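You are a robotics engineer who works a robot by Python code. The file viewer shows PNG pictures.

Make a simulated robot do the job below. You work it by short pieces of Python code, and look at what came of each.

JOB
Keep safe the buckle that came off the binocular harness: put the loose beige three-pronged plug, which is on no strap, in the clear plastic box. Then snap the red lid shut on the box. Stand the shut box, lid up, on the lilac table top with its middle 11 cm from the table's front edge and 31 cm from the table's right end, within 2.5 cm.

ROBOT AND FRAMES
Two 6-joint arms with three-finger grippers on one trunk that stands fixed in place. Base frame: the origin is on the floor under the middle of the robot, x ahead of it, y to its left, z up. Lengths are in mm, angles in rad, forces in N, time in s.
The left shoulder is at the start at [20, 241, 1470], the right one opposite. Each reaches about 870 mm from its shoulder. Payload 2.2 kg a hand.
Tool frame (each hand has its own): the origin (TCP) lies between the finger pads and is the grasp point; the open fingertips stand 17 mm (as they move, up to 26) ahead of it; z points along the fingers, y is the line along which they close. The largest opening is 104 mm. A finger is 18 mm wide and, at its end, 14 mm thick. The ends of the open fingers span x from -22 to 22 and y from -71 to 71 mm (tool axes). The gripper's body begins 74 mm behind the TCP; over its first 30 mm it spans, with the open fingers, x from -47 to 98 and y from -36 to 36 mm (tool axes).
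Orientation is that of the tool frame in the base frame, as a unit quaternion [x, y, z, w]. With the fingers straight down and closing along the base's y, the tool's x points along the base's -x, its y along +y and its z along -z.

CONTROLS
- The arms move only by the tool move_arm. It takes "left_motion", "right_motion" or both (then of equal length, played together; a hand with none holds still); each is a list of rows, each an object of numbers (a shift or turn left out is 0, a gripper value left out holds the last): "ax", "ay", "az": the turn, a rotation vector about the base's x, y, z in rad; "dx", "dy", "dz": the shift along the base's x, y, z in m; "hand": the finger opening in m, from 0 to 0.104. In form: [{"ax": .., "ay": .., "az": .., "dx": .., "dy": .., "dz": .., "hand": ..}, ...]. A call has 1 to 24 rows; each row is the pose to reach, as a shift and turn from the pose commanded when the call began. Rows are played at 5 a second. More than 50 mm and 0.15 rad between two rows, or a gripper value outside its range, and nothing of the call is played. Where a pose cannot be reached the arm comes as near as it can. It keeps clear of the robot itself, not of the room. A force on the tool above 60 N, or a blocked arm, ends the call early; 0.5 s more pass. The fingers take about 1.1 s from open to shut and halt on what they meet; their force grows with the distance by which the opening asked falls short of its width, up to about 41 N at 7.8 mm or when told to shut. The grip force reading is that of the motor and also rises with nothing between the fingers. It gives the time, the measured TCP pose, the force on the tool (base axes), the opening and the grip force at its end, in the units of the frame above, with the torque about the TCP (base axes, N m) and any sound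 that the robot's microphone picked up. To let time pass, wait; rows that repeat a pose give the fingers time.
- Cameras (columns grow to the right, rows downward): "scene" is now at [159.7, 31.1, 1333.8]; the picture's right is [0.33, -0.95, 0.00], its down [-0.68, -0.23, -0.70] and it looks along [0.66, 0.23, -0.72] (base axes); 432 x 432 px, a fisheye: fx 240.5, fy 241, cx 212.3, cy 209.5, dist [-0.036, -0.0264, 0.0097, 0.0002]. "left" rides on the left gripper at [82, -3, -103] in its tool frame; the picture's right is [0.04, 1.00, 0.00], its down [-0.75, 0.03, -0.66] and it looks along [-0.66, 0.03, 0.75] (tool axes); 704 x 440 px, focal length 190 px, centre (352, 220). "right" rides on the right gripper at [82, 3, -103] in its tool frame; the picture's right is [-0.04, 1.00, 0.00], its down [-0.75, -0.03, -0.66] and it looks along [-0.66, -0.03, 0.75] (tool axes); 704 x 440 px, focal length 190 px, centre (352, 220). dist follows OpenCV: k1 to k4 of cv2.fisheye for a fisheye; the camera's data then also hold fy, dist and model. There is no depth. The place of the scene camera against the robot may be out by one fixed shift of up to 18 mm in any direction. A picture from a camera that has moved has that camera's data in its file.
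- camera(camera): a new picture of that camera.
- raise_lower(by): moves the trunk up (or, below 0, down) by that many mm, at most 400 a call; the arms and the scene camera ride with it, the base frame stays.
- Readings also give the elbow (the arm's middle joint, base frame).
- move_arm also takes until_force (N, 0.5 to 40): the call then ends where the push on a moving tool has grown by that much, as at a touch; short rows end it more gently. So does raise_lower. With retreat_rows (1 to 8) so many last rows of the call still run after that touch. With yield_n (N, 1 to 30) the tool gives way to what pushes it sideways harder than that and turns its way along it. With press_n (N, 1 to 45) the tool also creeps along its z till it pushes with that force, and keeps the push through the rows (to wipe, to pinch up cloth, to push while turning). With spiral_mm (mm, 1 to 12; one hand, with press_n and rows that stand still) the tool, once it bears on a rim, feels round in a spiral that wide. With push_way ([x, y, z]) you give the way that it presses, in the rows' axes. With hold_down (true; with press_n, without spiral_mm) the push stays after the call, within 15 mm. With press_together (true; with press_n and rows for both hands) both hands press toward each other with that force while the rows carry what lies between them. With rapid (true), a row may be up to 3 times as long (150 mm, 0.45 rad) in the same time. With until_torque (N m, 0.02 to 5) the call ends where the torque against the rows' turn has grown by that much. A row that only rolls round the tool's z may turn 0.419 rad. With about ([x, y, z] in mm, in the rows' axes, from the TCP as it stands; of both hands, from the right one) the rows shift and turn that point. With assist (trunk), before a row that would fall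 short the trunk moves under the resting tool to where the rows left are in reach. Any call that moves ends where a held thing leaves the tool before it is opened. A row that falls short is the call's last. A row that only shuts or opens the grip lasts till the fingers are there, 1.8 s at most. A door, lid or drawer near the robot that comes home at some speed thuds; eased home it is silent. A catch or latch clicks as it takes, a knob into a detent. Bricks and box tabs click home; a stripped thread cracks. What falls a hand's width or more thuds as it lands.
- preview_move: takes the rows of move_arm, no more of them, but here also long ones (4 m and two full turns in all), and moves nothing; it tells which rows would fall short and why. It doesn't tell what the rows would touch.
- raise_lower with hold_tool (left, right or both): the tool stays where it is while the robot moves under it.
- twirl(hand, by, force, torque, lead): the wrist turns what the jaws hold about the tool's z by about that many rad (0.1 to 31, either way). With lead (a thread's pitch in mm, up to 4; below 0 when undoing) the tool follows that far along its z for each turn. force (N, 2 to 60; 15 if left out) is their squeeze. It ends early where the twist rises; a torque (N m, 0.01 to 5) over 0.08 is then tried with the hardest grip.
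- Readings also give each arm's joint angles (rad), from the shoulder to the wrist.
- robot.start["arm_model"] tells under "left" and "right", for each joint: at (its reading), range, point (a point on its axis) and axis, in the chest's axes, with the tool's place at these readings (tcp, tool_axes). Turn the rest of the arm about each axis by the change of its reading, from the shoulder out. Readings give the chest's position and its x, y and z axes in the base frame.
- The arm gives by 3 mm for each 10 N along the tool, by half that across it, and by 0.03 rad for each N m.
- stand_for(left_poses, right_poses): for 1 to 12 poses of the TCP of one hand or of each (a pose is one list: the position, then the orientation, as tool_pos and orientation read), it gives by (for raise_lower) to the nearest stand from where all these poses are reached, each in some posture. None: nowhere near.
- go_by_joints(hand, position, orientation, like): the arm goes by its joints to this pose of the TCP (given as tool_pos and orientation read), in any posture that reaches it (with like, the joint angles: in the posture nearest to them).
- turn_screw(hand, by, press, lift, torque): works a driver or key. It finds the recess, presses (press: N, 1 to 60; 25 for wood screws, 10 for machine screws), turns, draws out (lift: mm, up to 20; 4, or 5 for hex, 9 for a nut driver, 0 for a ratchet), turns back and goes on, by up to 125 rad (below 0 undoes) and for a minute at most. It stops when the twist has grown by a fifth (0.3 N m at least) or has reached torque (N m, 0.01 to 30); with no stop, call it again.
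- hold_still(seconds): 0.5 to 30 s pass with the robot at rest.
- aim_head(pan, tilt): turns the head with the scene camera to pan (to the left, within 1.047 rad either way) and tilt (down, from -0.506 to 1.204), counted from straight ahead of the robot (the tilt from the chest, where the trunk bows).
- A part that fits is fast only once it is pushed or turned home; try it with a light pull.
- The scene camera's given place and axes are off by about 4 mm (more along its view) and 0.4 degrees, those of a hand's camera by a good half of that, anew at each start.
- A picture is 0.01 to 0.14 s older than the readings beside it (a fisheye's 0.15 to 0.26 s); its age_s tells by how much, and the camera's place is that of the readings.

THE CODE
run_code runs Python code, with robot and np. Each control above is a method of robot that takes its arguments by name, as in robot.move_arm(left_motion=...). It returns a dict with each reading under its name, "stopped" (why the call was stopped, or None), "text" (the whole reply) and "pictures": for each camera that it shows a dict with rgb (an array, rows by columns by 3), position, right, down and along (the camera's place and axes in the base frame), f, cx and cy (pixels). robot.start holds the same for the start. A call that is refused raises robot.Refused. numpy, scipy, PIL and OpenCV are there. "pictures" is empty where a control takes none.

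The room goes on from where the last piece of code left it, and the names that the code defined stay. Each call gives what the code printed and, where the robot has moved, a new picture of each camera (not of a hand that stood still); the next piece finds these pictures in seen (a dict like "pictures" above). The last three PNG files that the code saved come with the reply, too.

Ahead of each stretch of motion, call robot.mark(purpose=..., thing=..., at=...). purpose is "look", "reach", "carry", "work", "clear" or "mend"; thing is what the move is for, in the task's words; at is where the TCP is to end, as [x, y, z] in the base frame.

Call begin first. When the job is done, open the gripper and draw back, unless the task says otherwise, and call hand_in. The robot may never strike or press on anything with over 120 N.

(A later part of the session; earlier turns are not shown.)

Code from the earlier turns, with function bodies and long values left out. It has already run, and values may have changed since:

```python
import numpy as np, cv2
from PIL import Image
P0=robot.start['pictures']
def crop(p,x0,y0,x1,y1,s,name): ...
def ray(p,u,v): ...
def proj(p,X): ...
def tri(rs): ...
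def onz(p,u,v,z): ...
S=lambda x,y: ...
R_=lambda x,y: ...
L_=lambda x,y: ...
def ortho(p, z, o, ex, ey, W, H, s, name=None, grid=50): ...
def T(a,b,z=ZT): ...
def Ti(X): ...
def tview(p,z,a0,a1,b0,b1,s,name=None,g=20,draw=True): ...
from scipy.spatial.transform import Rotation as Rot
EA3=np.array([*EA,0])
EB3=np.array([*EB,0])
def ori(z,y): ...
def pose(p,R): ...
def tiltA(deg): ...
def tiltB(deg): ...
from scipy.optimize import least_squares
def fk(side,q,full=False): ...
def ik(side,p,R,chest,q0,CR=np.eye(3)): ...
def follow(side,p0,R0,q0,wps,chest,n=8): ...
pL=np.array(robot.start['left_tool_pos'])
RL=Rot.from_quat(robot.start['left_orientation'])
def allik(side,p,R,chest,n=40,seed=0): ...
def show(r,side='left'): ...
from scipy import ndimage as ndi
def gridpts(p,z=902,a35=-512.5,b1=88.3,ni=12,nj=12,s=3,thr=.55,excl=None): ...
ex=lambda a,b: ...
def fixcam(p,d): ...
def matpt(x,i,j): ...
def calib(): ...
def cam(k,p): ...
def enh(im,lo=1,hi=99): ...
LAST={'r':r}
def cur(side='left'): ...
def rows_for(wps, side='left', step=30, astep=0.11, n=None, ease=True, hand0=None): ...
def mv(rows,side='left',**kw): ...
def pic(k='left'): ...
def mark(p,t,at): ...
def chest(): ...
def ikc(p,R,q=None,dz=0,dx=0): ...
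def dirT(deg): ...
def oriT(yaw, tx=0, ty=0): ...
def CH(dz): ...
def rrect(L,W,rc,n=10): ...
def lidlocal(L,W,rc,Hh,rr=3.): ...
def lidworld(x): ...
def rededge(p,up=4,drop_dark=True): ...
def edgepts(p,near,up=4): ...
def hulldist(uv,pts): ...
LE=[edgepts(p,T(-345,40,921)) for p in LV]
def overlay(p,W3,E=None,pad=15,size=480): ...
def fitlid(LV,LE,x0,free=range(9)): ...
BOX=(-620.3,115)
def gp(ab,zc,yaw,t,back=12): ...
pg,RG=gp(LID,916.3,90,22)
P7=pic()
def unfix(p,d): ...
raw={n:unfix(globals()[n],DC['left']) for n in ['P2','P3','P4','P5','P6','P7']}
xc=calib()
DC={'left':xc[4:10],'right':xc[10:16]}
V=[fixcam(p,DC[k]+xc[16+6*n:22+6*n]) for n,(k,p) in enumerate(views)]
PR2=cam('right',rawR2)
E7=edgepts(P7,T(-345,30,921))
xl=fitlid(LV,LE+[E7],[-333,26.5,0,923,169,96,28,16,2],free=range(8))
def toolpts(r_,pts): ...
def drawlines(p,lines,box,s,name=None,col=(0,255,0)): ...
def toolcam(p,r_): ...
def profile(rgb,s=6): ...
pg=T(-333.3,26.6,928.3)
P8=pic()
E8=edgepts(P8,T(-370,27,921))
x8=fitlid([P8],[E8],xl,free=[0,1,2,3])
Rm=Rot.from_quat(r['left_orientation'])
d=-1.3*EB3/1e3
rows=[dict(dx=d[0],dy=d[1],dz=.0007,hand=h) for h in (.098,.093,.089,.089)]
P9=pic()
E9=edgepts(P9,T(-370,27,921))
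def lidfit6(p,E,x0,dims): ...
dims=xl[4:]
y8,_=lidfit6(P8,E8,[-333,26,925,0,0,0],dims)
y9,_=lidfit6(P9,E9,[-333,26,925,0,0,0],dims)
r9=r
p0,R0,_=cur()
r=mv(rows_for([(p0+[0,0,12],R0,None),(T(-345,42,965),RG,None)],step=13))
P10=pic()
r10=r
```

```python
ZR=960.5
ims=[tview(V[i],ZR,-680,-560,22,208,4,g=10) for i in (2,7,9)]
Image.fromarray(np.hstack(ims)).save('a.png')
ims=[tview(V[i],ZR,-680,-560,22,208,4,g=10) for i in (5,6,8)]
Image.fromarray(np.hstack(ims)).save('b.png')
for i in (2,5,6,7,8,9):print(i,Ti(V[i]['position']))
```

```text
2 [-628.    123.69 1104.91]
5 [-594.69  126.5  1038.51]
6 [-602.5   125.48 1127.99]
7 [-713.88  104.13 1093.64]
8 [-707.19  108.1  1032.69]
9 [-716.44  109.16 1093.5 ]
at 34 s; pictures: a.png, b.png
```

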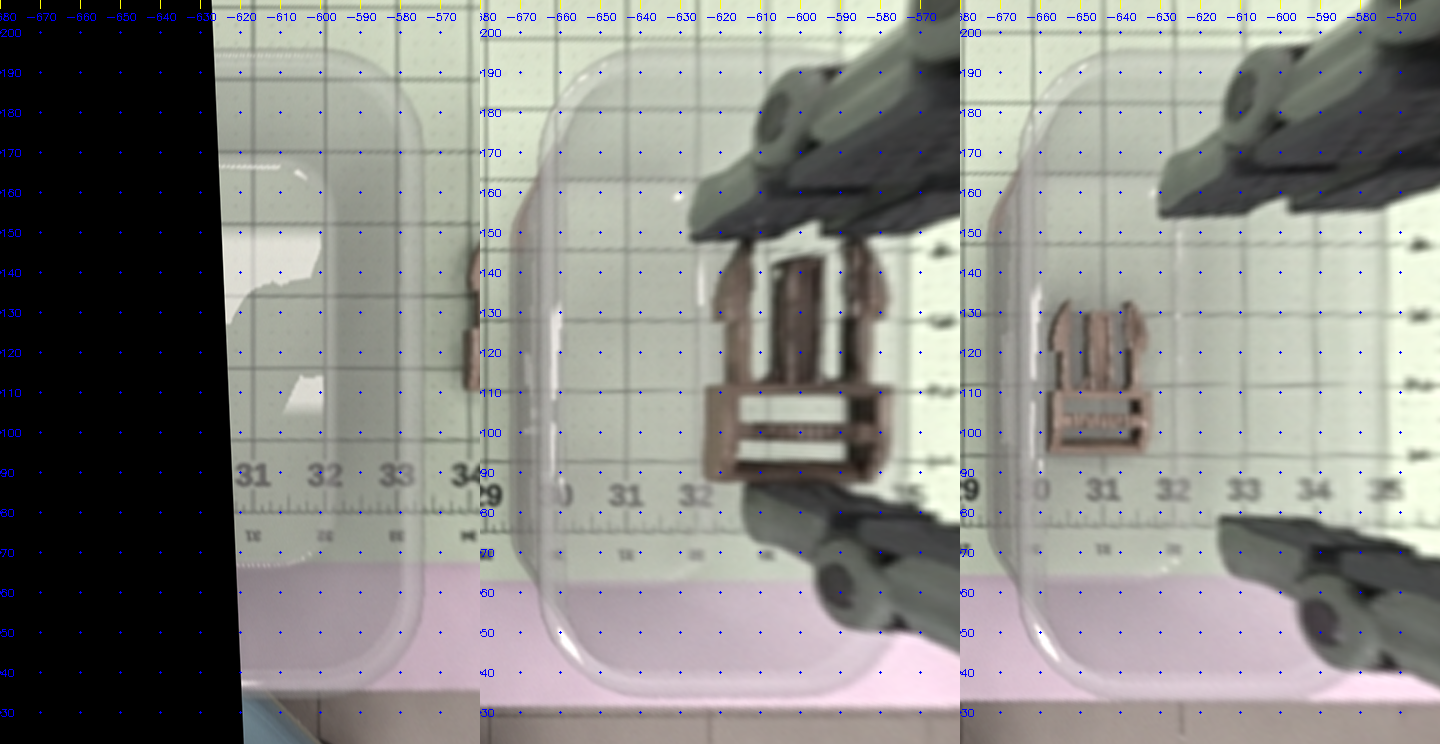

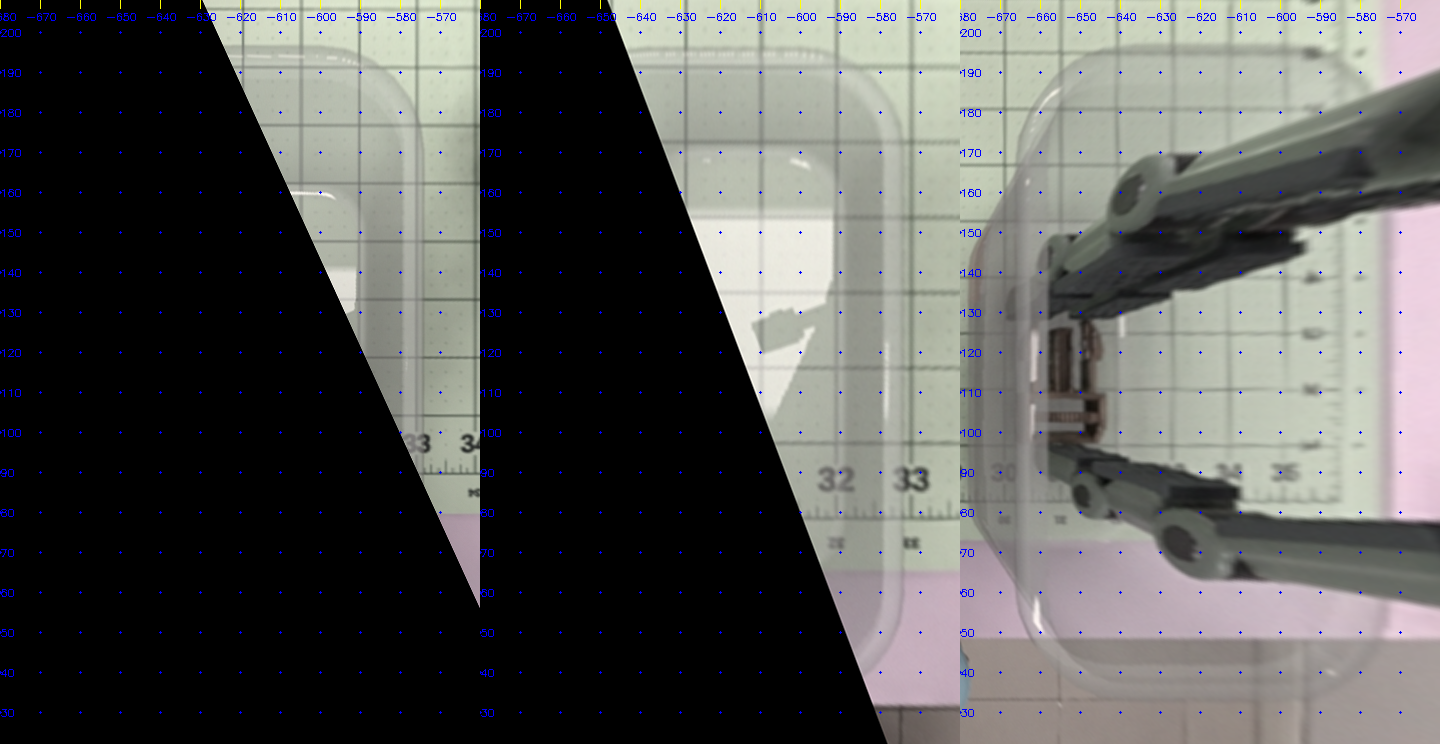

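```python
def lidR(x): return Rot.from_euler('z',np.radians(x[3]-45))*Rot.from_euler('yx',np.radians(x[4:6]))
def inhand(x,r_):
    Rm=Rot.from_quat(r_['left_orientation']);return Rm.inv().apply(T(*x[:3])-np.array(r_['left_tool_pos'])),Rm.inv()*lidR(x)
E10=edgepts(P10,T(-380,42,958));y10,_=lidfit6(P10,E10,[-344,41,962,0,0,0],dims)
tl,Rl=inhand(y10,r10);print(tl,inhand(y9,r9)[0])
def hand_for(a,b,z,yaw):
    Rw=lidR([0,0,0,yaw,0,0]);Rh=Rw*Rl.inv();return T(a,b,z)-Rh.apply(tl),Rh
BOX=(-619.7,115.1)
wps=[(*hand_for(-440,72,1002,33),None),(*hand_for(-570,106,1008,78),None),(*hand_for(*BOX,997,90),None)]
rows=rows_for(wps,step=30,astep=.115)
print(len(rows),robot.preview_move(left_motion=rows)['text'],ikc(*wps[-1][:2]))
if 'every row' in robot.preview_move(left_motion=rows)['text']:
    r=mv(rows);P11=pic();r11=r
```

```text
Traceback (most recent call last):
  File "code35", line 5, in <module>
    E10=edgepts(P10,T(-380,42,958));y10,_=lidfit6(P10,E10,[-344,41,962,0,0,0],dims)
                                          ~~~~~~~^^^^^^^^^^^^^^^^^^^^^^^^^^^^^^^^^^
  File "code33", line 5, in lidfit6
    s=least_squares(lambda x:hulldist(proj(p,W(x)),E),x0,loss='cauchy',f_scale=.4)
  File "code33", line 5, in <lambda>
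    s=least_squares(lambda x:hulldist(proj(p,W(x)),E),x0,loss='cauchy',f_scale=.4)
                             ~~~~~~~~^^^^^^^^^^^^^^^^
  File "code25", line 42, in hulldist
    h=ConvexHull(uv).equations;return (pts@h[:,:2].T+h[:,2]).max(1)
      ~~~~~~~~~~^^^^
ValueError: Points cannot contain NaN
at 34 s; pictures: none, as the robot has not moved
```

```python
def lidfit6(p,E,x0,dims):
    loc=lidlocal(*dims);x0=np.array(x0,float)
    def W(x): return lidR(x).apply(loc)+T(*x[:3])
    s=least_squares(lambda d:hulldist(proj(p,W(x0+d)),E),np.zeros(6),loss='cauchy',f_scale=.5,bounds=(-12,12))
    x=x0+s.x;print('lid a,b,z,yaw,pitch,roll',x,'med',np.median(np.abs(s.fun)).round(2),len(E));return x,W(x)
y10,W10=lidfit6(P10,E10,[-344.4,40.7,962,0.5,0,1.6],dims)
print(inhand(y10,r10)[0],inhand(y9,r9)[0])
Image.fromarray(np.hstack([overlay(P8,lidworld(x8),E8,size=700),overlay(P10,W10,E10,size=700)])).save('a.png')
a=drawlines(P8,[],(270,10,460,80),7);b=drawlines(P10,[],(270,10,460,80),7)
Image.fromarray(np.vstack([a,b])).save('b.png')
```

```text
lid a,b,z,yaw,pitch,roll [-345.53   41.91  964.46    0.45    0.03    1.28] med 0.32 272
[-0.3   0.54 -0.27] [-0.37 -0.68  2.53]
at 34 s; pictures: a.png, b.png
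```

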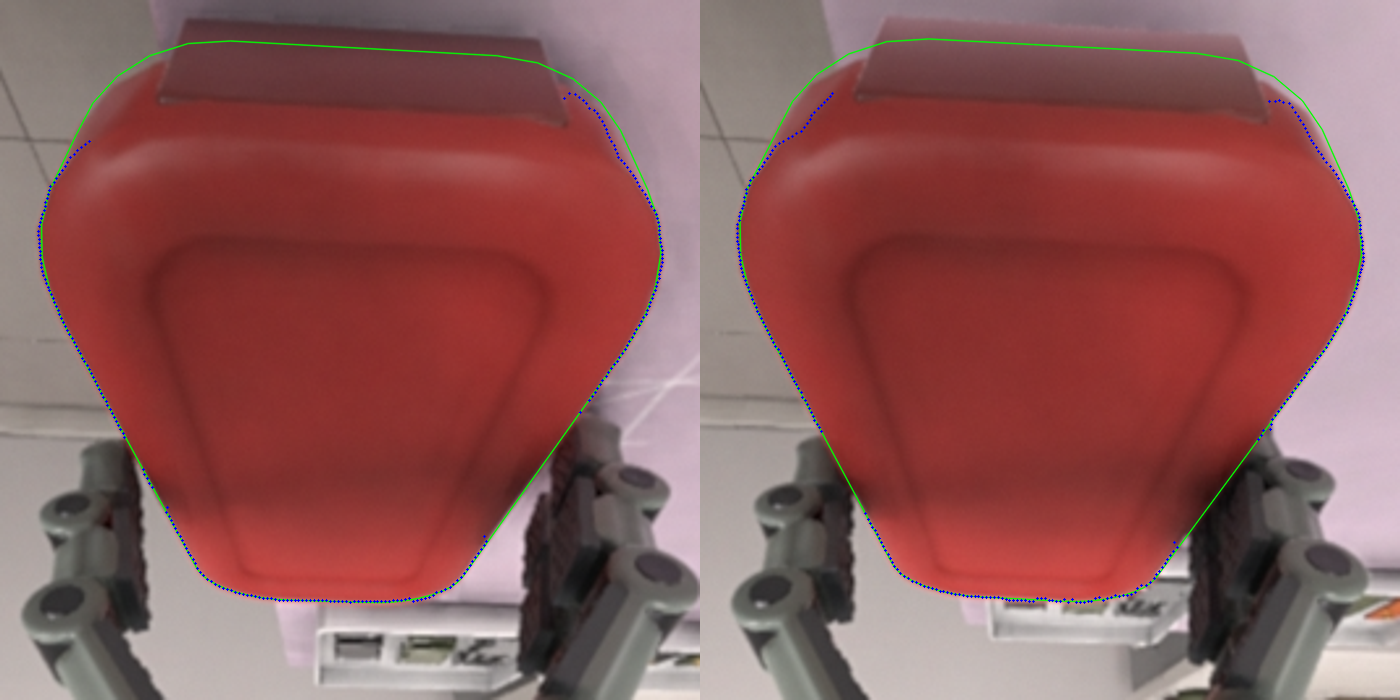

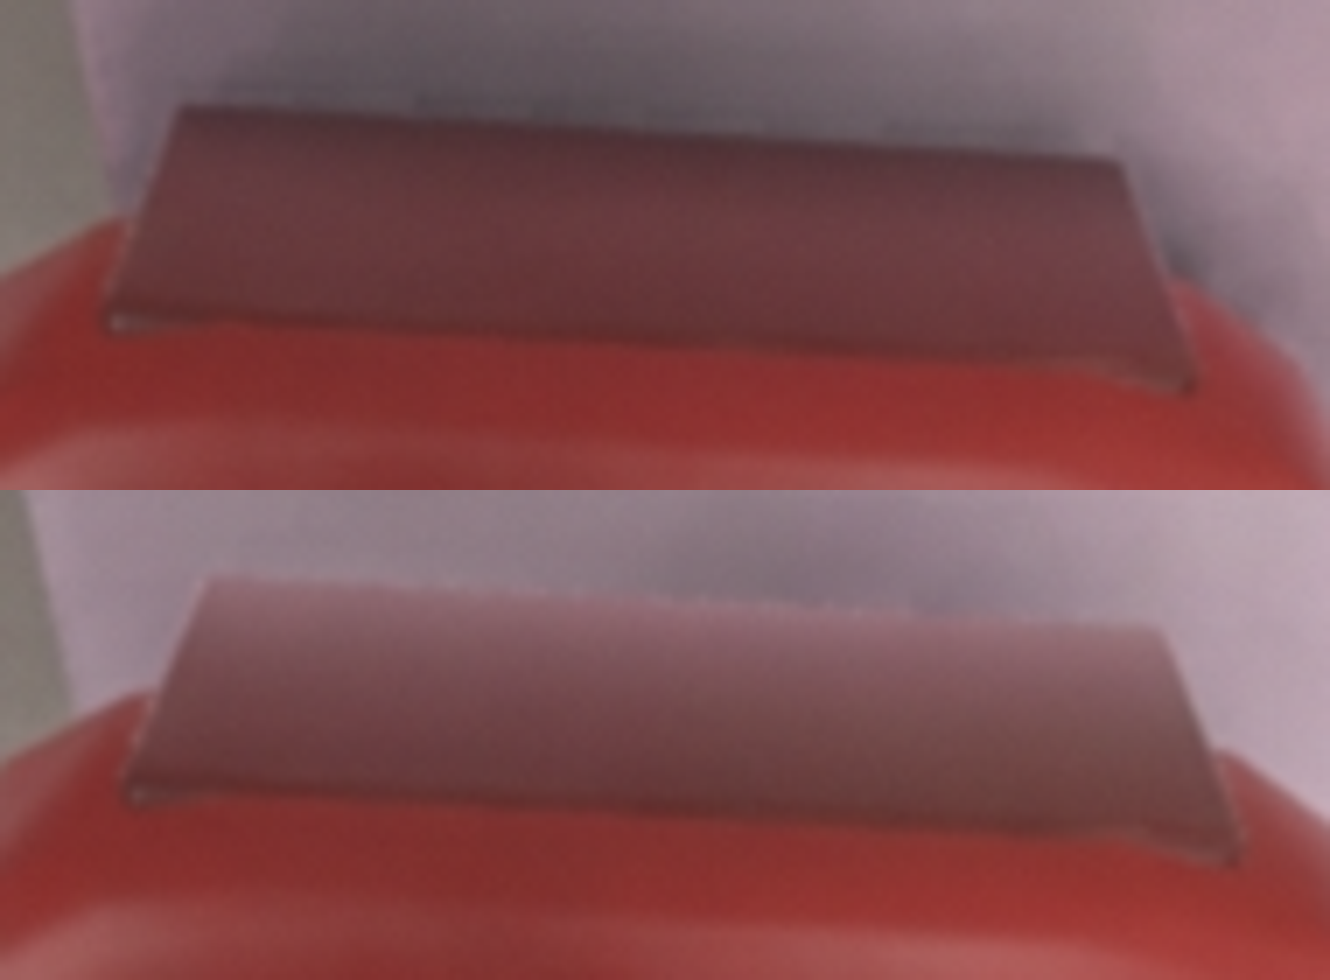

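```python
tab8=[(295.7,25),(430.3,33.1),(285.4,55.7),(440.6,65)];tab2=[(135,182.1),(201.4,198.9),(117.1,199),(190.7,213.6)]
TAB=[]
for u,v in zip(tab8,tab2):
    X,e=tri([ray(P8,*u),ray(V[5],*v)]);TAB.append(X);print(Ti(X),e)
rc=robot.camera(camera='left');print([k for k in rc.keys()]);print(rc['text'])
pc=rc['pictures']['left'];print(pc['position'],raw['P7']['position'])
xl2=fitlid([V[0],V[1],V[3],V[4],V[5],V[6],PR2,P7,P8],LE+[E7,E8],[-333,26.5,0,925,169,97,28,14,2])
```

```text
[-418.15    1.69  900.08] [0.3, 0.3]
[-417.82   51.25  900.66] [0.9, 0.9]
[-417.64    1.45  920.95] [0.2, 0.2]
[-417.21   51.14  920.16] [0.0, 0.0]
['stopped', 'text', 'taken', 'pictures']
taken
[ 606.3  344.7 1030.8] [ 599.4  326.9 1037.3]
fit [-334.35   26.56    0.26  924.73  168.27   94.77   29.68   18.09   -0.68] med 0.3
at 34 s; pictures: none, as the robot has not moved
```

```python
def camM(p):
    M=np.stack([p['right'],p['down'],p['along']],1).astype(float);u,_,vt=np.linalg.svd(M);return Rot.from_matrix(u@vt)
c_=fixcam(P0['left'],DC['left']);MT=RL.inv().apply(c_['position']-pL);MR=RL.inv()*camM(c_)
def toolof(p):
    Rt=camM(p)*MR.inv();return p['position']-Rt.apply(MT),Rt
for nm,p_,r_ in [('9',P9,r9),('10',P10,r10)]:
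    t_,R__=toolof(p_);print(nm,Ti(t_),Ti(r_['left_tool_pos']),np.degrees((R__*Rot.from_quat(r_['left_orientation']).inv()).as_rotvec()))
def inhand(x,p):
    t_,Rm=toolof(p);return Rm.inv().apply(T(*x[:3])-t_),Rm.inv()*lidR(x)
print(inhand(y9,P9)[0],inhand(y10,P10)[0])
TABL=lidR(y8).inv().apply(np.array(TAB)-T(*y8[:3]));print(TABL)
tab10=np.array([(270+207/7,10+(577-490)/7),(270+1162/7,10+(626-490)/7),(270+127/7,10+(792-490)/7),(270+1238/7,10+(858-490)/7)])
print(proj(P8,np.array(TAB))-tab8,proj(P10,lidR(y10).apply(TABL)+T(*y10[:3]))-tab10)
tl,Rl=inhand(y10,P10);tl=tl+Rl.apply([-.4,.2,0])
def hand_for(a,b,z,yaw):
    Rw=lidR([0,0,0,yaw,0,0]);Rh=Rw*Rl.inv();return T(a,b,z)-Rh.apply(tl),Rh
BOX=(-619.7,115.1)
_cur=cur
def cur(side='left'):
    if side!='left': return _cur(side)
    t_,R__=toolof(pic());return t_,R__,LAST['r']['left_opening']
wps=[(*hand_for(-440,72,1002,33),None),(*hand_for(-570,106,1008,78),None),(*hand_for(*BOX,997,90),None)]
rows=rows_for(wps,step=30,astep=.115)
print(len(rows),robot.preview_move(left_motion=rows)['text'],ikc(*wps[-1][:2]))
if 'every row' in robot.preview_move(left_motion=rows)['text']:
    r=mv(rows);P11=pic();r11=r
```

```text
9 [-333.42   26.96  927.58] [-334.18   26.87  928.  ] [ 0.11 -0.14 -0.06]
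10 [-345.19   42.41  966.08] [-345.7    41.37  964.1 ] [ 0.09 -0.06 -0.22]
[ 0.18 -0.78  1.85] [ 0.91 -0.49  1.38]
[[-84.79 -24.25 -25.36]
 [-84.38  25.31 -24.79]
 [-84.3  -24.49  -4.48]
 [-83.79  25.21  -5.3 ]]
[[ 0.76  0.67]
 [ 1.19  2.4 ]
 [ 0.52  0.4 ]
 [-0.02 -0.05]] [[ 0.82  0.74]
 [ 1.98  3.35]
 [ 0.53  0.25]
 [-0.05 -0.06]]
16 every row is in reach (array([ 0.62,  0.62,  0.  ,  1.56,  0.36, -1.84,  0.66]), np.float64(3.348244535122449e-13))
stopped None t 37.6
  tool_pos [548.1, 513.3, 997.3]
  orientation [-0.374, 0.907, 0.063, 0.18]
  contact_force [0.2, 0.3, -0.4]
  torque [0.03, 0.0, -0.01]
  opening 97.8
  finger_force 39.2
  joint angles [0.62, 0.621, 0.0, 1.562, 0.358, -1.845, 0.668]
  table [-619.56  116.25  997.3 ] chest [9.0, -0.2, 1259.0] [[0.9994, 0.0, -0.0348], [0.0, 1.0, -0.0002], [0.0348, 0.0002, 0.9994]]
at 38 s; pictures: scene, left
```

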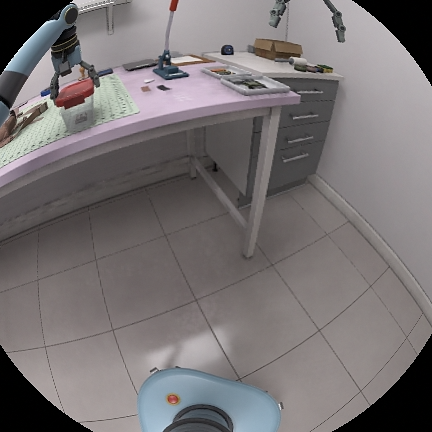

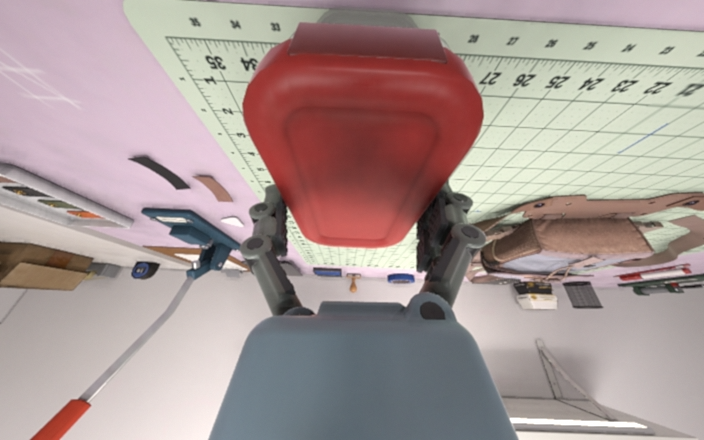

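```python
def localize(p,excl,verbose=True):
    q=p
    for it in range(2):
        a35,b1=xc[0],xc[1]
        g=gridpts2(q,excl)
        g=g[np.abs(g[:,4:]-np.median(g[:,4:],0)).max(1)<2.5]
        def res(d): return np.r_[d[:3]/1.5,d[3:]/.002,((proj(fixcam(p,d),matpt(xc,g[:,0],g[:,1]))-g[:,2:4])/.3).ravel()]
        s=least_squares(res,np.zeros(6),loss='soft_l1');q=fixcam(p,s.x)
    if verbose:print('n',len(g),'i',sorted(set(g[:,0].astype(int).tolist())),'shift',Ti(q['position'])-Ti(p['position']),np.degrees(s.x[3:]),'res',np.median(np.abs(s.fun[6:]))*.3)
    return q
def gridpts2(p,excl,s=3):
    z=xc[3];a35,b1=xc[0],xc[1]
    a0,a1,b0,b1_=-860,-470,50,420
    im=tview(p,z,a0,a1,b0,b1_,s,draw=False).astype(np.float32);g=im.mean(2)
    hp=ndi.gaussian_filter(g,9)-ndi.gaussian_filter(g,1.5)
    green=((im[...,1]>im[...,0]+2)&(im[...,1]>im[...,2]+3)&(g>80)).astype(np.float32)
    out=[];w=int(8*s)
    for i in range(0,13):
        for j in range(0,7):
            a=a35-25.4*i;b=b1+25.4*j
            if excl(a,b): continue
            x=int((a-a0)*s);y=int((b1_-b)*s)
            if green[y-w:y+w,x-w:x+w].mean()<.9: continue
            W=hp[y-w:y+w+1,x-w:x+w+1];px=np.median(W,0);py=np.median(W,1);rr=[]
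            for pr in (px,py):
                k=np.argmax(pr)
                if k<3 or k>len(pr)-4 or pr[k]<3: break
                ww=np.clip(pr-.5*pr[k],0,None);ww[np.abs(np.arange(len(pr))-k)>8]=0
                rr.append((ww*np.arange(len(pr))).sum()/ww.sum()-w)
            if len(rr)<2: continue
            aa=a0+(x+rr[0]+.5)/s;bb=b1_-(y+rr[1]+.5)/s
            out.append((i,j,*proj(p,T(aa,bb,z)),aa-a,bb-b))
    return np.array(out)
def lidnow(q):
    t_,Rm=toolof(q);X=t_+Rm.apply(tl);Rw=Rot.from_euler('z',np.radians(45))*Rm*Rl
    M=Rw.as_matrix();print('lid centre',Ti(X),'yaw',np.degrees(np.arctan2(M[1,0],M[0,0])).round(2),'far end up deg',np.degrees(M[2,0]).round(2),'left side up deg',np.degrees(M[2,1]).round(2));return X,Rm*Rl
nobox=lambda a,b:(-675<a<-565)
Q11=localize(P11,nobox);lidnow(P11);X,Rw=lidnow(Q11)
def ring(L,W,rc,z,ab=None,yaw=90):
    q=rrect(L,W,rc);q=np.vstack([q,q[:1]]);return lidR([0,0,0,yaw,0,0]).apply(np.c_[q,np.zeros(len(q))])+T(*(ab or BOX),z)
drawlines(Q11,[ring(162.7,91,26,960.5),Rw.apply(TABL[[0,1,3,2,0]])+X],(260,0,480,110),6,'a.png')
ps=robot.camera(camera='scene')['pictures']['scene'];crop(ps,35,60,125,145,10,'b.png')
tview(Q11,902,-760,-470,20,200,4,'c.png')
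```

```text
n 20 i [0, 9, 10, 11, 12] shift [ 1.74  1.23 -0.55] [-0.02 -0.02 -0.09] res 0.05420892904456309
lid centre [-619.97  112.53  996.83] yaw 90.32 far end up deg -0.13 left side up deg 0.5
lid centre [-618.19  113.79  996.33] yaw 90.35 far end up deg -0.1 left side up deg 0.41
at 38 s; pictures: a.png, b.png, c.png
```

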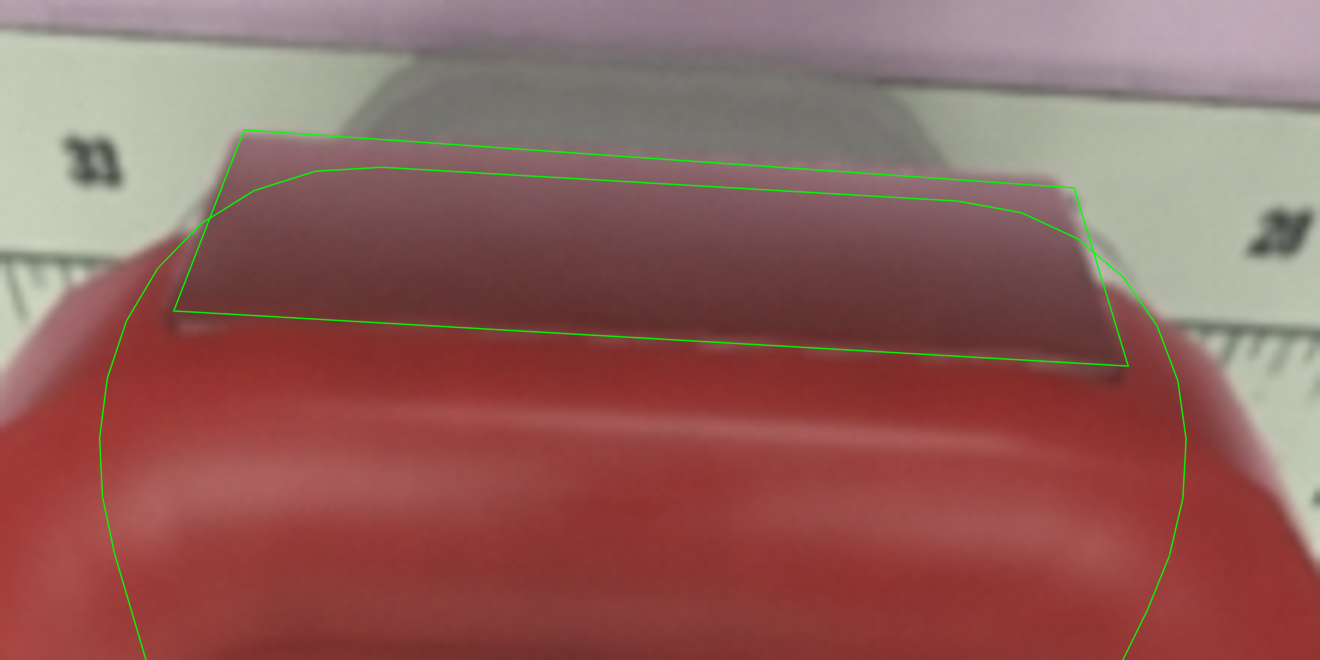

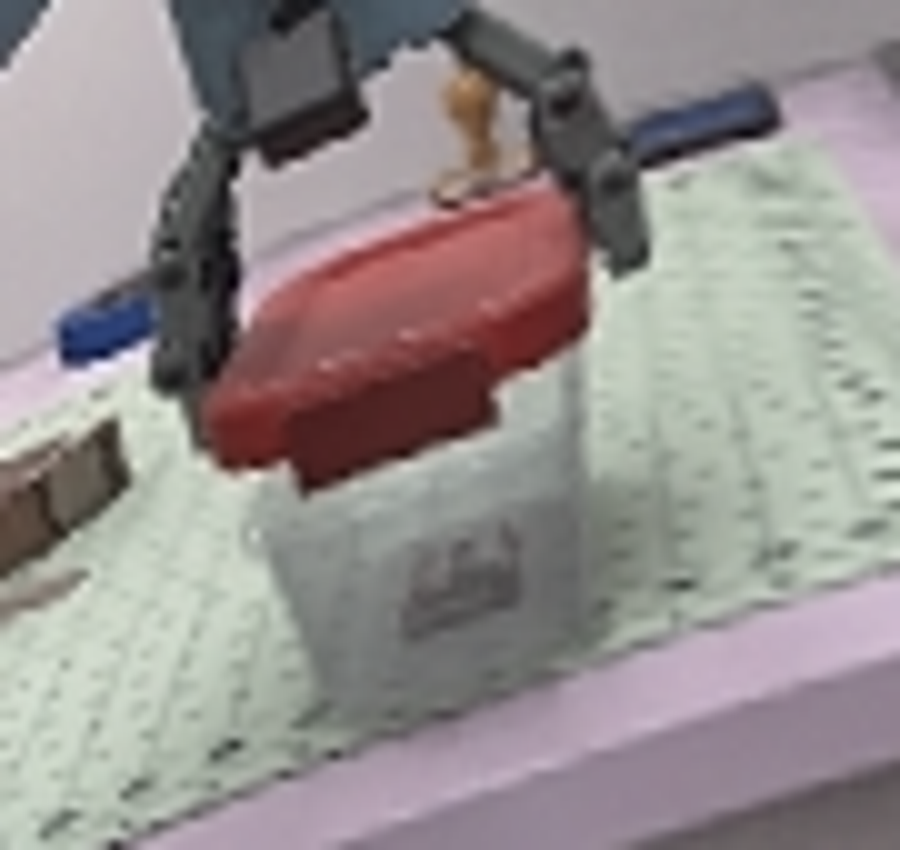

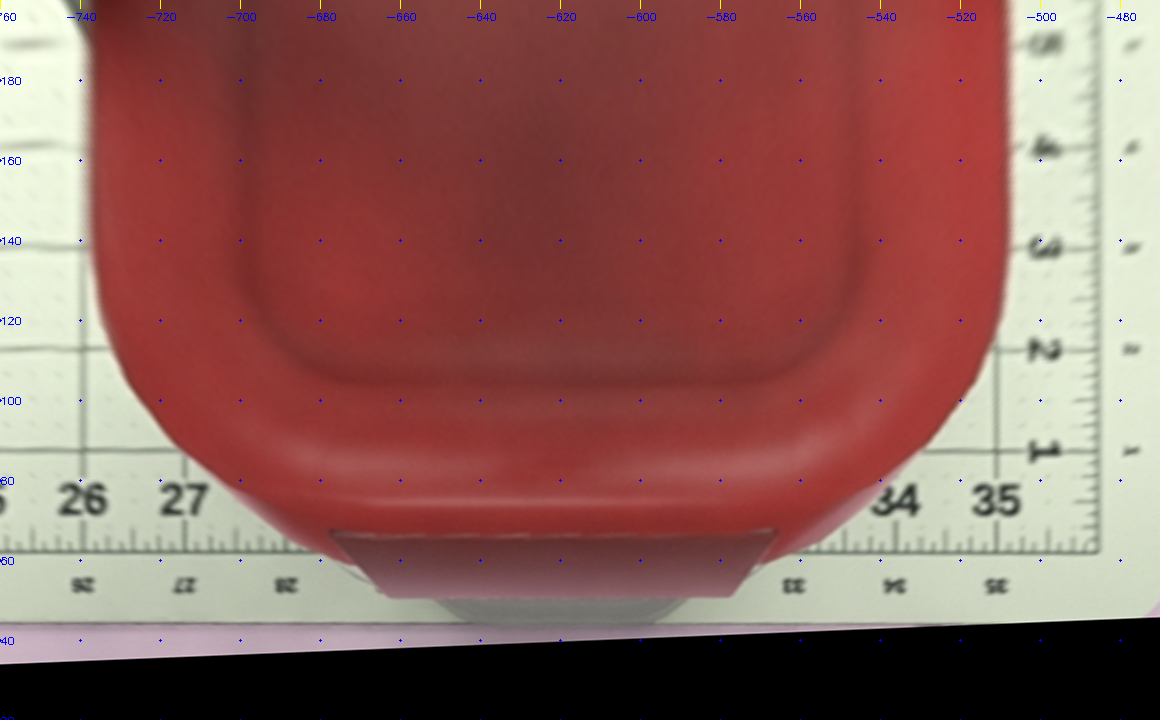

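```python
t_,Rm=toolof(Q11);ph,Rh=hand_for(-619.7,114.8,996.3,90)
dp=ph-t_;dr=(Rh*Rm.inv()).as_rotvec();print(dp,np.degrees(dr))
def row(d,rv=np.zeros(3),**k): return dict(dx=float(d[0])/1e3,dy=float(d[1])/1e3,dz=float(d[2])/1e3,ax=float(rv[0]),ay=float(rv[1]),az=float(rv[2]),**k)
rows=[row(dp*.6+[0,0,-2],dr*.6),row(dp+[0,0,-4],dr)]+[row(dp+[0,0,-z],dr) for z in np.arange(6.5,35,2.5)]
mark('carry','red lid',ph-[0,0,28])
r=mv(rows,until_force=5)
P12=pic();Q12=localize(P12,nobox);X,Rw=lidnow(Q12)
drawlines(Q12,[ring(162.7,91,25,960.5),Rw.apply(TABL[[0,1,3,2,0]])+X],(260,0,480,110),6,'a.png')
ps=robot.camera(camera='scene')['pictures']['scene'];crop(ps,35,60,125,145,10,'b.png')
```

```text
[-0.35  1.78 -0.03] [-0.21 -0.36 -0.35]
stopped stopped in row 14 (left hand): the force on the tool changed by as much as was asked; the commanded pose now lies on the row's line, as far along as the tool got t 40.8
  tool_pos [545.7, 513.7, 970.8]
  orientation [-0.371, 0.908, 0.059, 0.185]
  contact_force [-0.6, 0.4, -0.5]
  torque [-0.02, 0.02, -0.03]
  opening 98.3
  finger_force 39.6
  joint angles [0.567, 0.621, 0.0, 1.546, 0.368, -1.768, 0.674]
  table [-621.54  114.83  970.8 ] chest [8.7, -0.2, 1258.9] [[0.9994, 0.0, -0.0345], [0.0, 1.0, -0.0002], [0.0345, 0.0002, 0.9994]]
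n 27 i [0, 9, 10, 11, 12] shift [1.61 0.05 0.17] [ 0.01 -0.01  0.01] res 0.06714713678746875
lid centre [-619.44  114.41  969.33] yaw 89.74 far end up deg 0.15 left side up deg -0.22
at 41 s; pictures: scene, left, a.png, b.png
```

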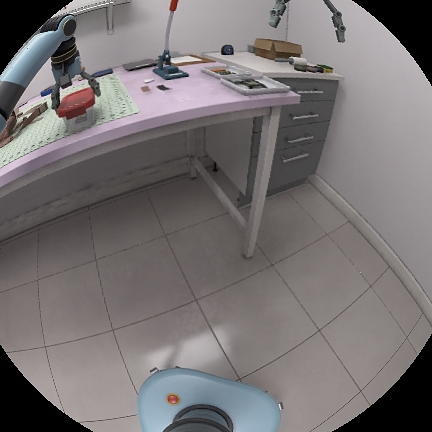

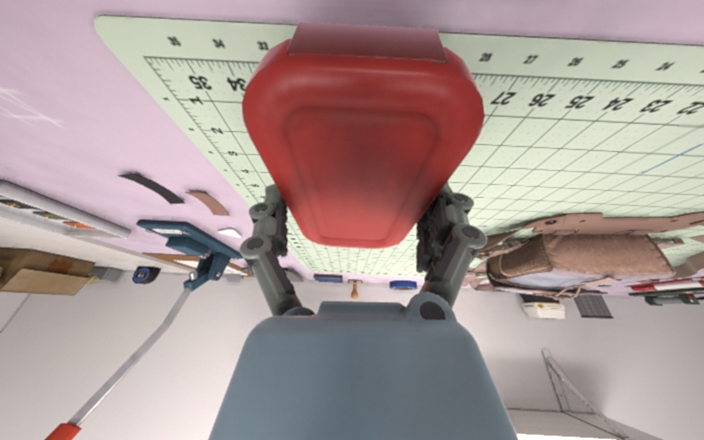

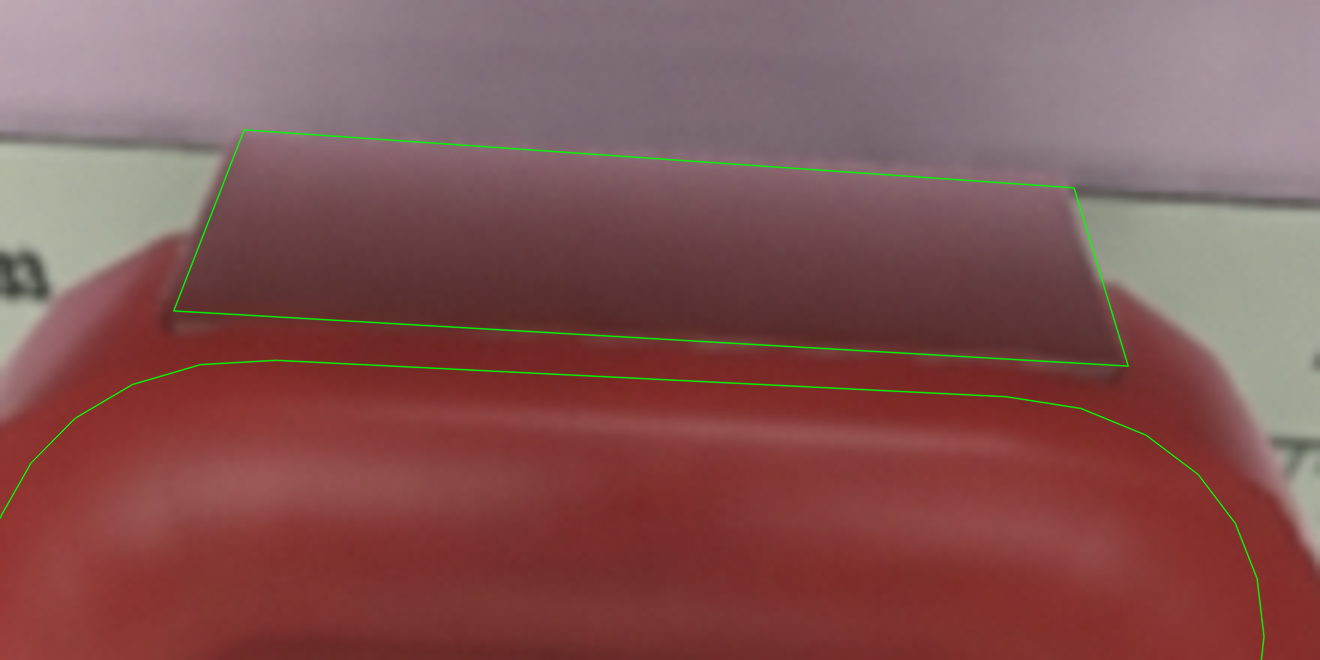

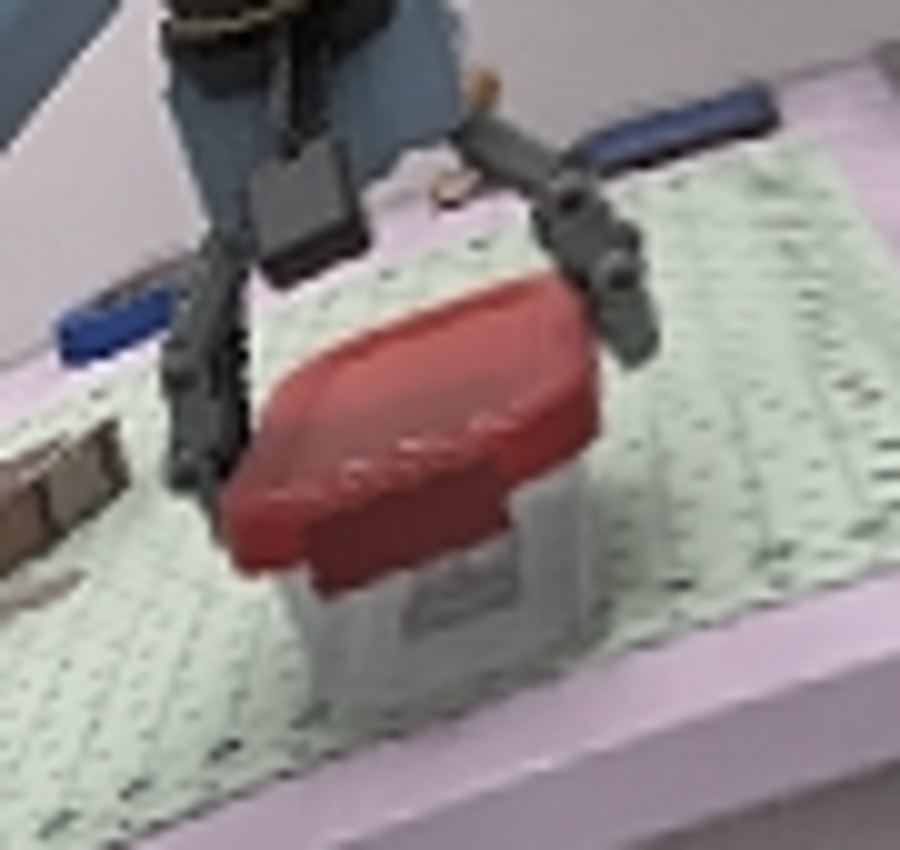

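```python
mark('work','red lid',np.array(r['left_tool_pos'])-[0,0,4])
r=mv([dict(dz=0.)]*8,press_n=30,push_way=[0,0,-1])
print(r['text'])
P13=pic();Q13=localize(P13,nobox);X,Rw=lidnow(Q13)
drawlines(Q13,[Rw.apply(TABL[[0,1,3,2,0]])+X],(260,0,480,110),6,'a.png')
ps=robot.camera(camera='scene')['pictures']['scene'];crop(ps,35,60,125,145,10,'b.png')
```

```text
stopped None t 42.5
  tool_pos [546.2, 514.7, 966.8]
  orientation [-0.371, 0.908, 0.067, 0.184]
  contact_force [2.2, 3.7, 28.9]
  torque [0.21, 0.7, 0.09]
  opening 101.4
  finger_force 37.0
  joint angles [0.567, 0.607, 0.0, 1.532, 0.337, -1.763, 0.661]
  table [-621.89  115.89  966.8 ] chest [7.5, -1.5, 1258.5] [[0.9995, 0.0003, -0.0329], [-0.0002, 1.0, 0.0012], [0.0329, -0.0012, 0.9995]]
  >> heard: snap
time: 42.5
left_tool_pos: [546.2, 514.7, 966.8]
left_orientation: [-0.371, 0.908, 0.067, 0.184]
left_contact_force: [2.2, 3.7, 28.9]
left_mean force: [2.58, 2.89, 21.47]
left_torque: [0.21, 0.7, 0.09]
left_opening: 101.4
left_finger_force: 37.0
left_joint angles: [0.567, 0.607, 0.0, 1.532, 0.337, -1.763, 0.661]
left_elbow: [197.0, 439.3, 1029.5]
right_tool_pos: [631.1, 0.7, 1130.0]
right_orientation: [0.0, 1.0, 0.003, -0.018]
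right_contact_force: [-0.5, -0.1, 0.2]
right_mean force: [0.04, 0.11, -0.01]
right_torque: [-0.03, -0.03, 0.01]
right_opening: 103.9
right_finger_force: 0.0
right_joint angles: [1.641, -0.374, 0.0, 0.19, 0.031, -1.826, 0.38]
right_elbow: [343.1, -114.2, 1299.5]
left joints allow a turn about the tool's z of: [3.665, -2.269]
trunk travel left (down, up): [-451.0, 291.0]
chest position: [7.5, -1.5, 1258.5]
chest axes: [[0.9995, 0.0003, -0.0329], [-0.0002, 1.0, 0.0012], [0.0329, -0.0012, 0.9995]]
head pan, tilt: [0.333, 0.798]
heard: snap
n 25 i [0, 9, 10, 11, 12] shift [ 1.44  0.37 -0.19] [ 0.01  0.03 -0.09] res 0.05632796827042341
lid centre [-619.47  114.36  965.53] yaw 89.89 far end up deg 0.52 left side up deg 0.7
at 43 s; pictures: scene, left, a.png, b.png
```

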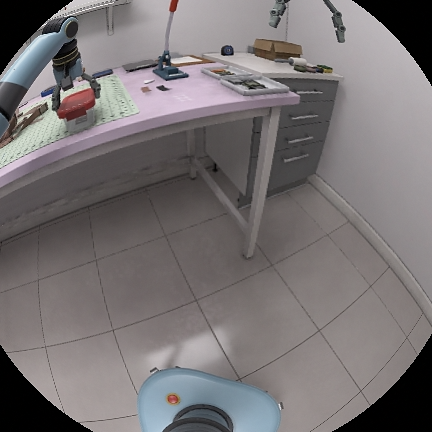

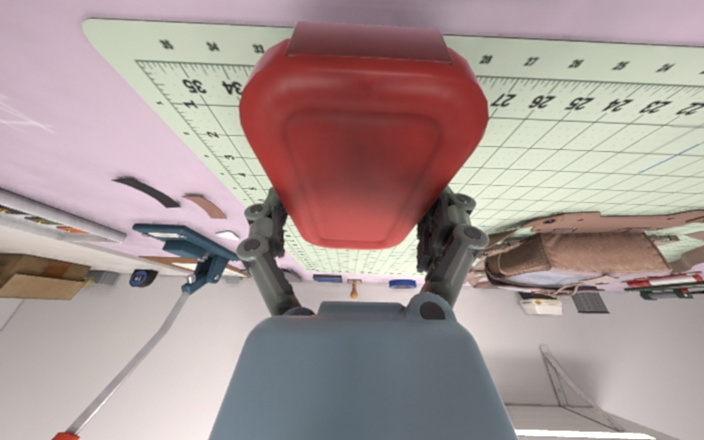

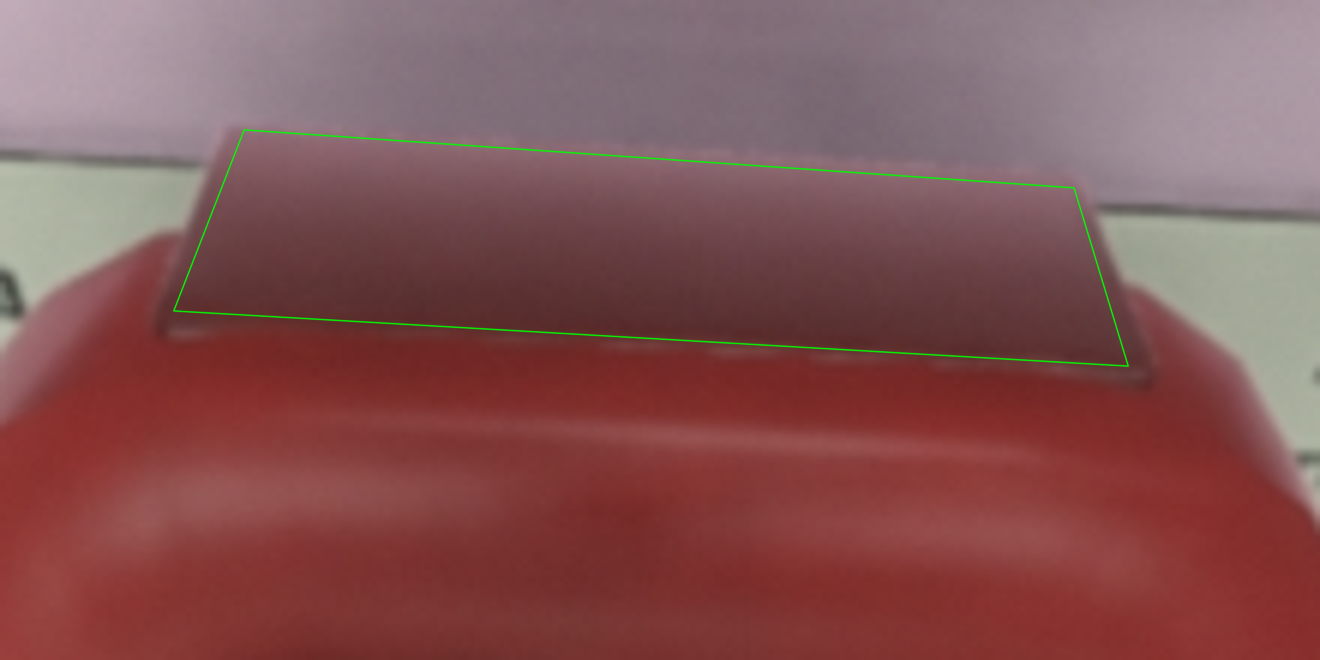

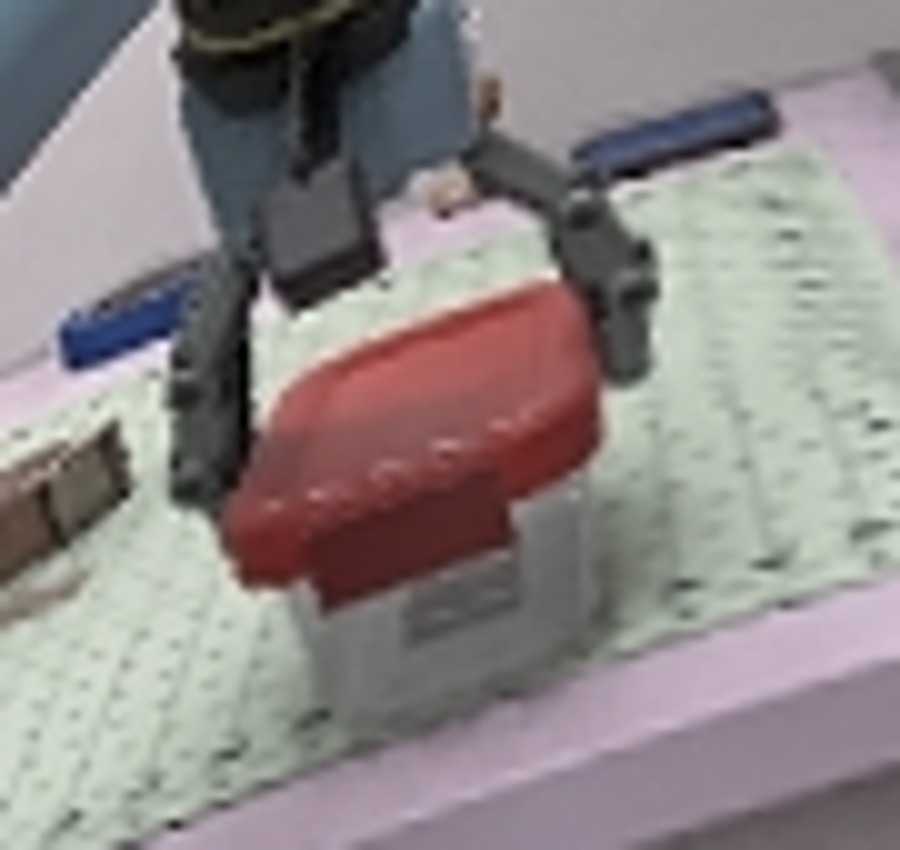

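```python
def lidfitTab(p,x0,tabuv=None):
    E=edgepts(p,lidR(x0).apply([-35,0,-4])+T(*x0[:3]))
    return lidfit6(p,E,x0,dims)
for nm,q,z in [('11',Q11,996.3),('12',Q12,969.3),('13',Q13,967.5)]:
    y,_=lidfitTab(q,np.array([-619,114.3,z,90,0,0]));M=(Rot.from_euler('z',np.radians(45))*lidR(y)).as_matrix()
    print(nm,'far end up',np.degrees(M[2,0]).round(2),'left up',np.degrees(M[2,1]).round(2),inhand(y,q)[0])
y13=y
print(ikc(*gp((-310,110),955,138,22,back=8)))
```

```text
lid a,b,z,yaw,pitch,roll [-617.31  102.3  1008.3    92.06    8.77   -1.94] med 196.38 1312
11 far end up -8.73 left up -1.94 [  7.45  -1.47 -14.16]
lid a,b,z,yaw,pitch,roll [-619.1   102.3   981.3    91.55   10.27   -1.59] med 198.16 1299
12 far end up -10.22 left up -1.59 [  7.95  -1.2  -14.42]
lid a,b,z,yaw,pitch,roll [-626.12  102.3   979.49   93.72    7.06    6.52] med 199.0 1271
13 far end up -7.0 left up 6.51 [  7.09   5.98 -16.42]
(array([ 1.34,  0.07,  0.  ,  0.24,  0.03, -1.16, -0.02]), np.float64(1.161600380480859e-12))
at 43 s; pictures: none, as the robot has not moved
```

```python
def lidfitTab(p,x0):
    im,red,lab,st,ce=rededge(p);k=1+np.argmax(st[1:,4]);ys,xs=np.nonzero(lab==k);i=len(ys)//4
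    o,d=ray(p,(xs[i]+.5)/4,(ys[i]+.5)/4);E=edgepts(p,o+100*d)
    return lidfit6(p,E,x0,dims)
for nm,q,z in [('11',Q11,996.3),('12',Q12,969.3),('13',Q13,967.5)]:
    y,_=lidfitTab(q,np.array([-619,114.3,z,90,0,0]));M=(Rot.from_euler('z',np.radians(45))*lidR(y)).as_matrix()
    print(nm,'far end up',np.degrees(M[2,0]).round(2),'left up',np.degrees(M[2,1]).round(2),inhand(y,q)[0])
y13=y
```

```text
lid a,b,z,yaw,pitch,roll [-618.06  114.29  996.43   90.34    0.2     0.18] med 0.2 288
11 far end up -0.2 left up 0.18 [ 0.77 -0.43  1.32]
lid a,b,z,yaw,pitch,roll [-619.29  114.67  969.75   89.88   -0.1    -0.03] med 0.2 260
12 far end up 0.1 left up -0.03 [ 0.88 -0.46  0.94]
lid a,b,z,yaw,pitch,roll [-619.39  113.66  968.38   89.57   -0.18   -0.21] med 0.23 286
13 far end up 0.18 left up -0.21 [ 0.84 -0.44 -1.67]
at 43 s; pictures: none, as the robot has not moved
```

```python
mark('carry','shut clear plastic box',T(-313,106,964))
rows=[row([0,0,z]+a*EA3) for z,a in [(4,0),(9,0),(15,0),(22,1),(28,3)]]
r=mv(rows)
P14=pic();Q14=localize(P14,nobox)
y14,_=lidfitTab(Q14,np.array([-617,114.3,Ti(toolof(Q14)[0])[2]+1,90,0,0]));print(inhand(y14,Q14)[0])
acc=np.mean([np.asarray(robot.camera(camera='scene')['pictures']['scene']['rgb'],float) for _ in range(4)],0)
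crop({'rgb':acc},35,60,125,145,10,'b.png')
```

```text
stopped None t 44.1
  tool_pos [549.5, 511.3, 980.2]
  orientation [-0.371, 0.908, 0.059, 0.184]
  contact_force [-0.3, 0.6, -1.2]
  torque [-0.04, 0.01, 0.01]
  opening 98.4
  finger_force 35.9
  joint angles [0.588, 0.614, 0.0, 1.55, 0.361, -1.792, 0.668]
  table [-617.16  115.82  980.2 ] chest [9.9, -0.3, 1260.0] [[0.9994, 0.0, -0.0347], [0.0, 1.0, -0.0003], [0.0347, 0.0003, 0.9994]]
n 23 i [0, 9, 10, 11, 12] shift [ 2.31 -0.28 -1.32] [ 0.02 -0.05 -0.07] res 0.06442557635446633
lid a,b,z,yaw,pitch,roll [-615.5   114.54  978.72   89.93    0.27    0.13] med 0.2 262
[ 0.83 -0.39  0.98]
at 44 s; pictures: scene, left, b.png
```

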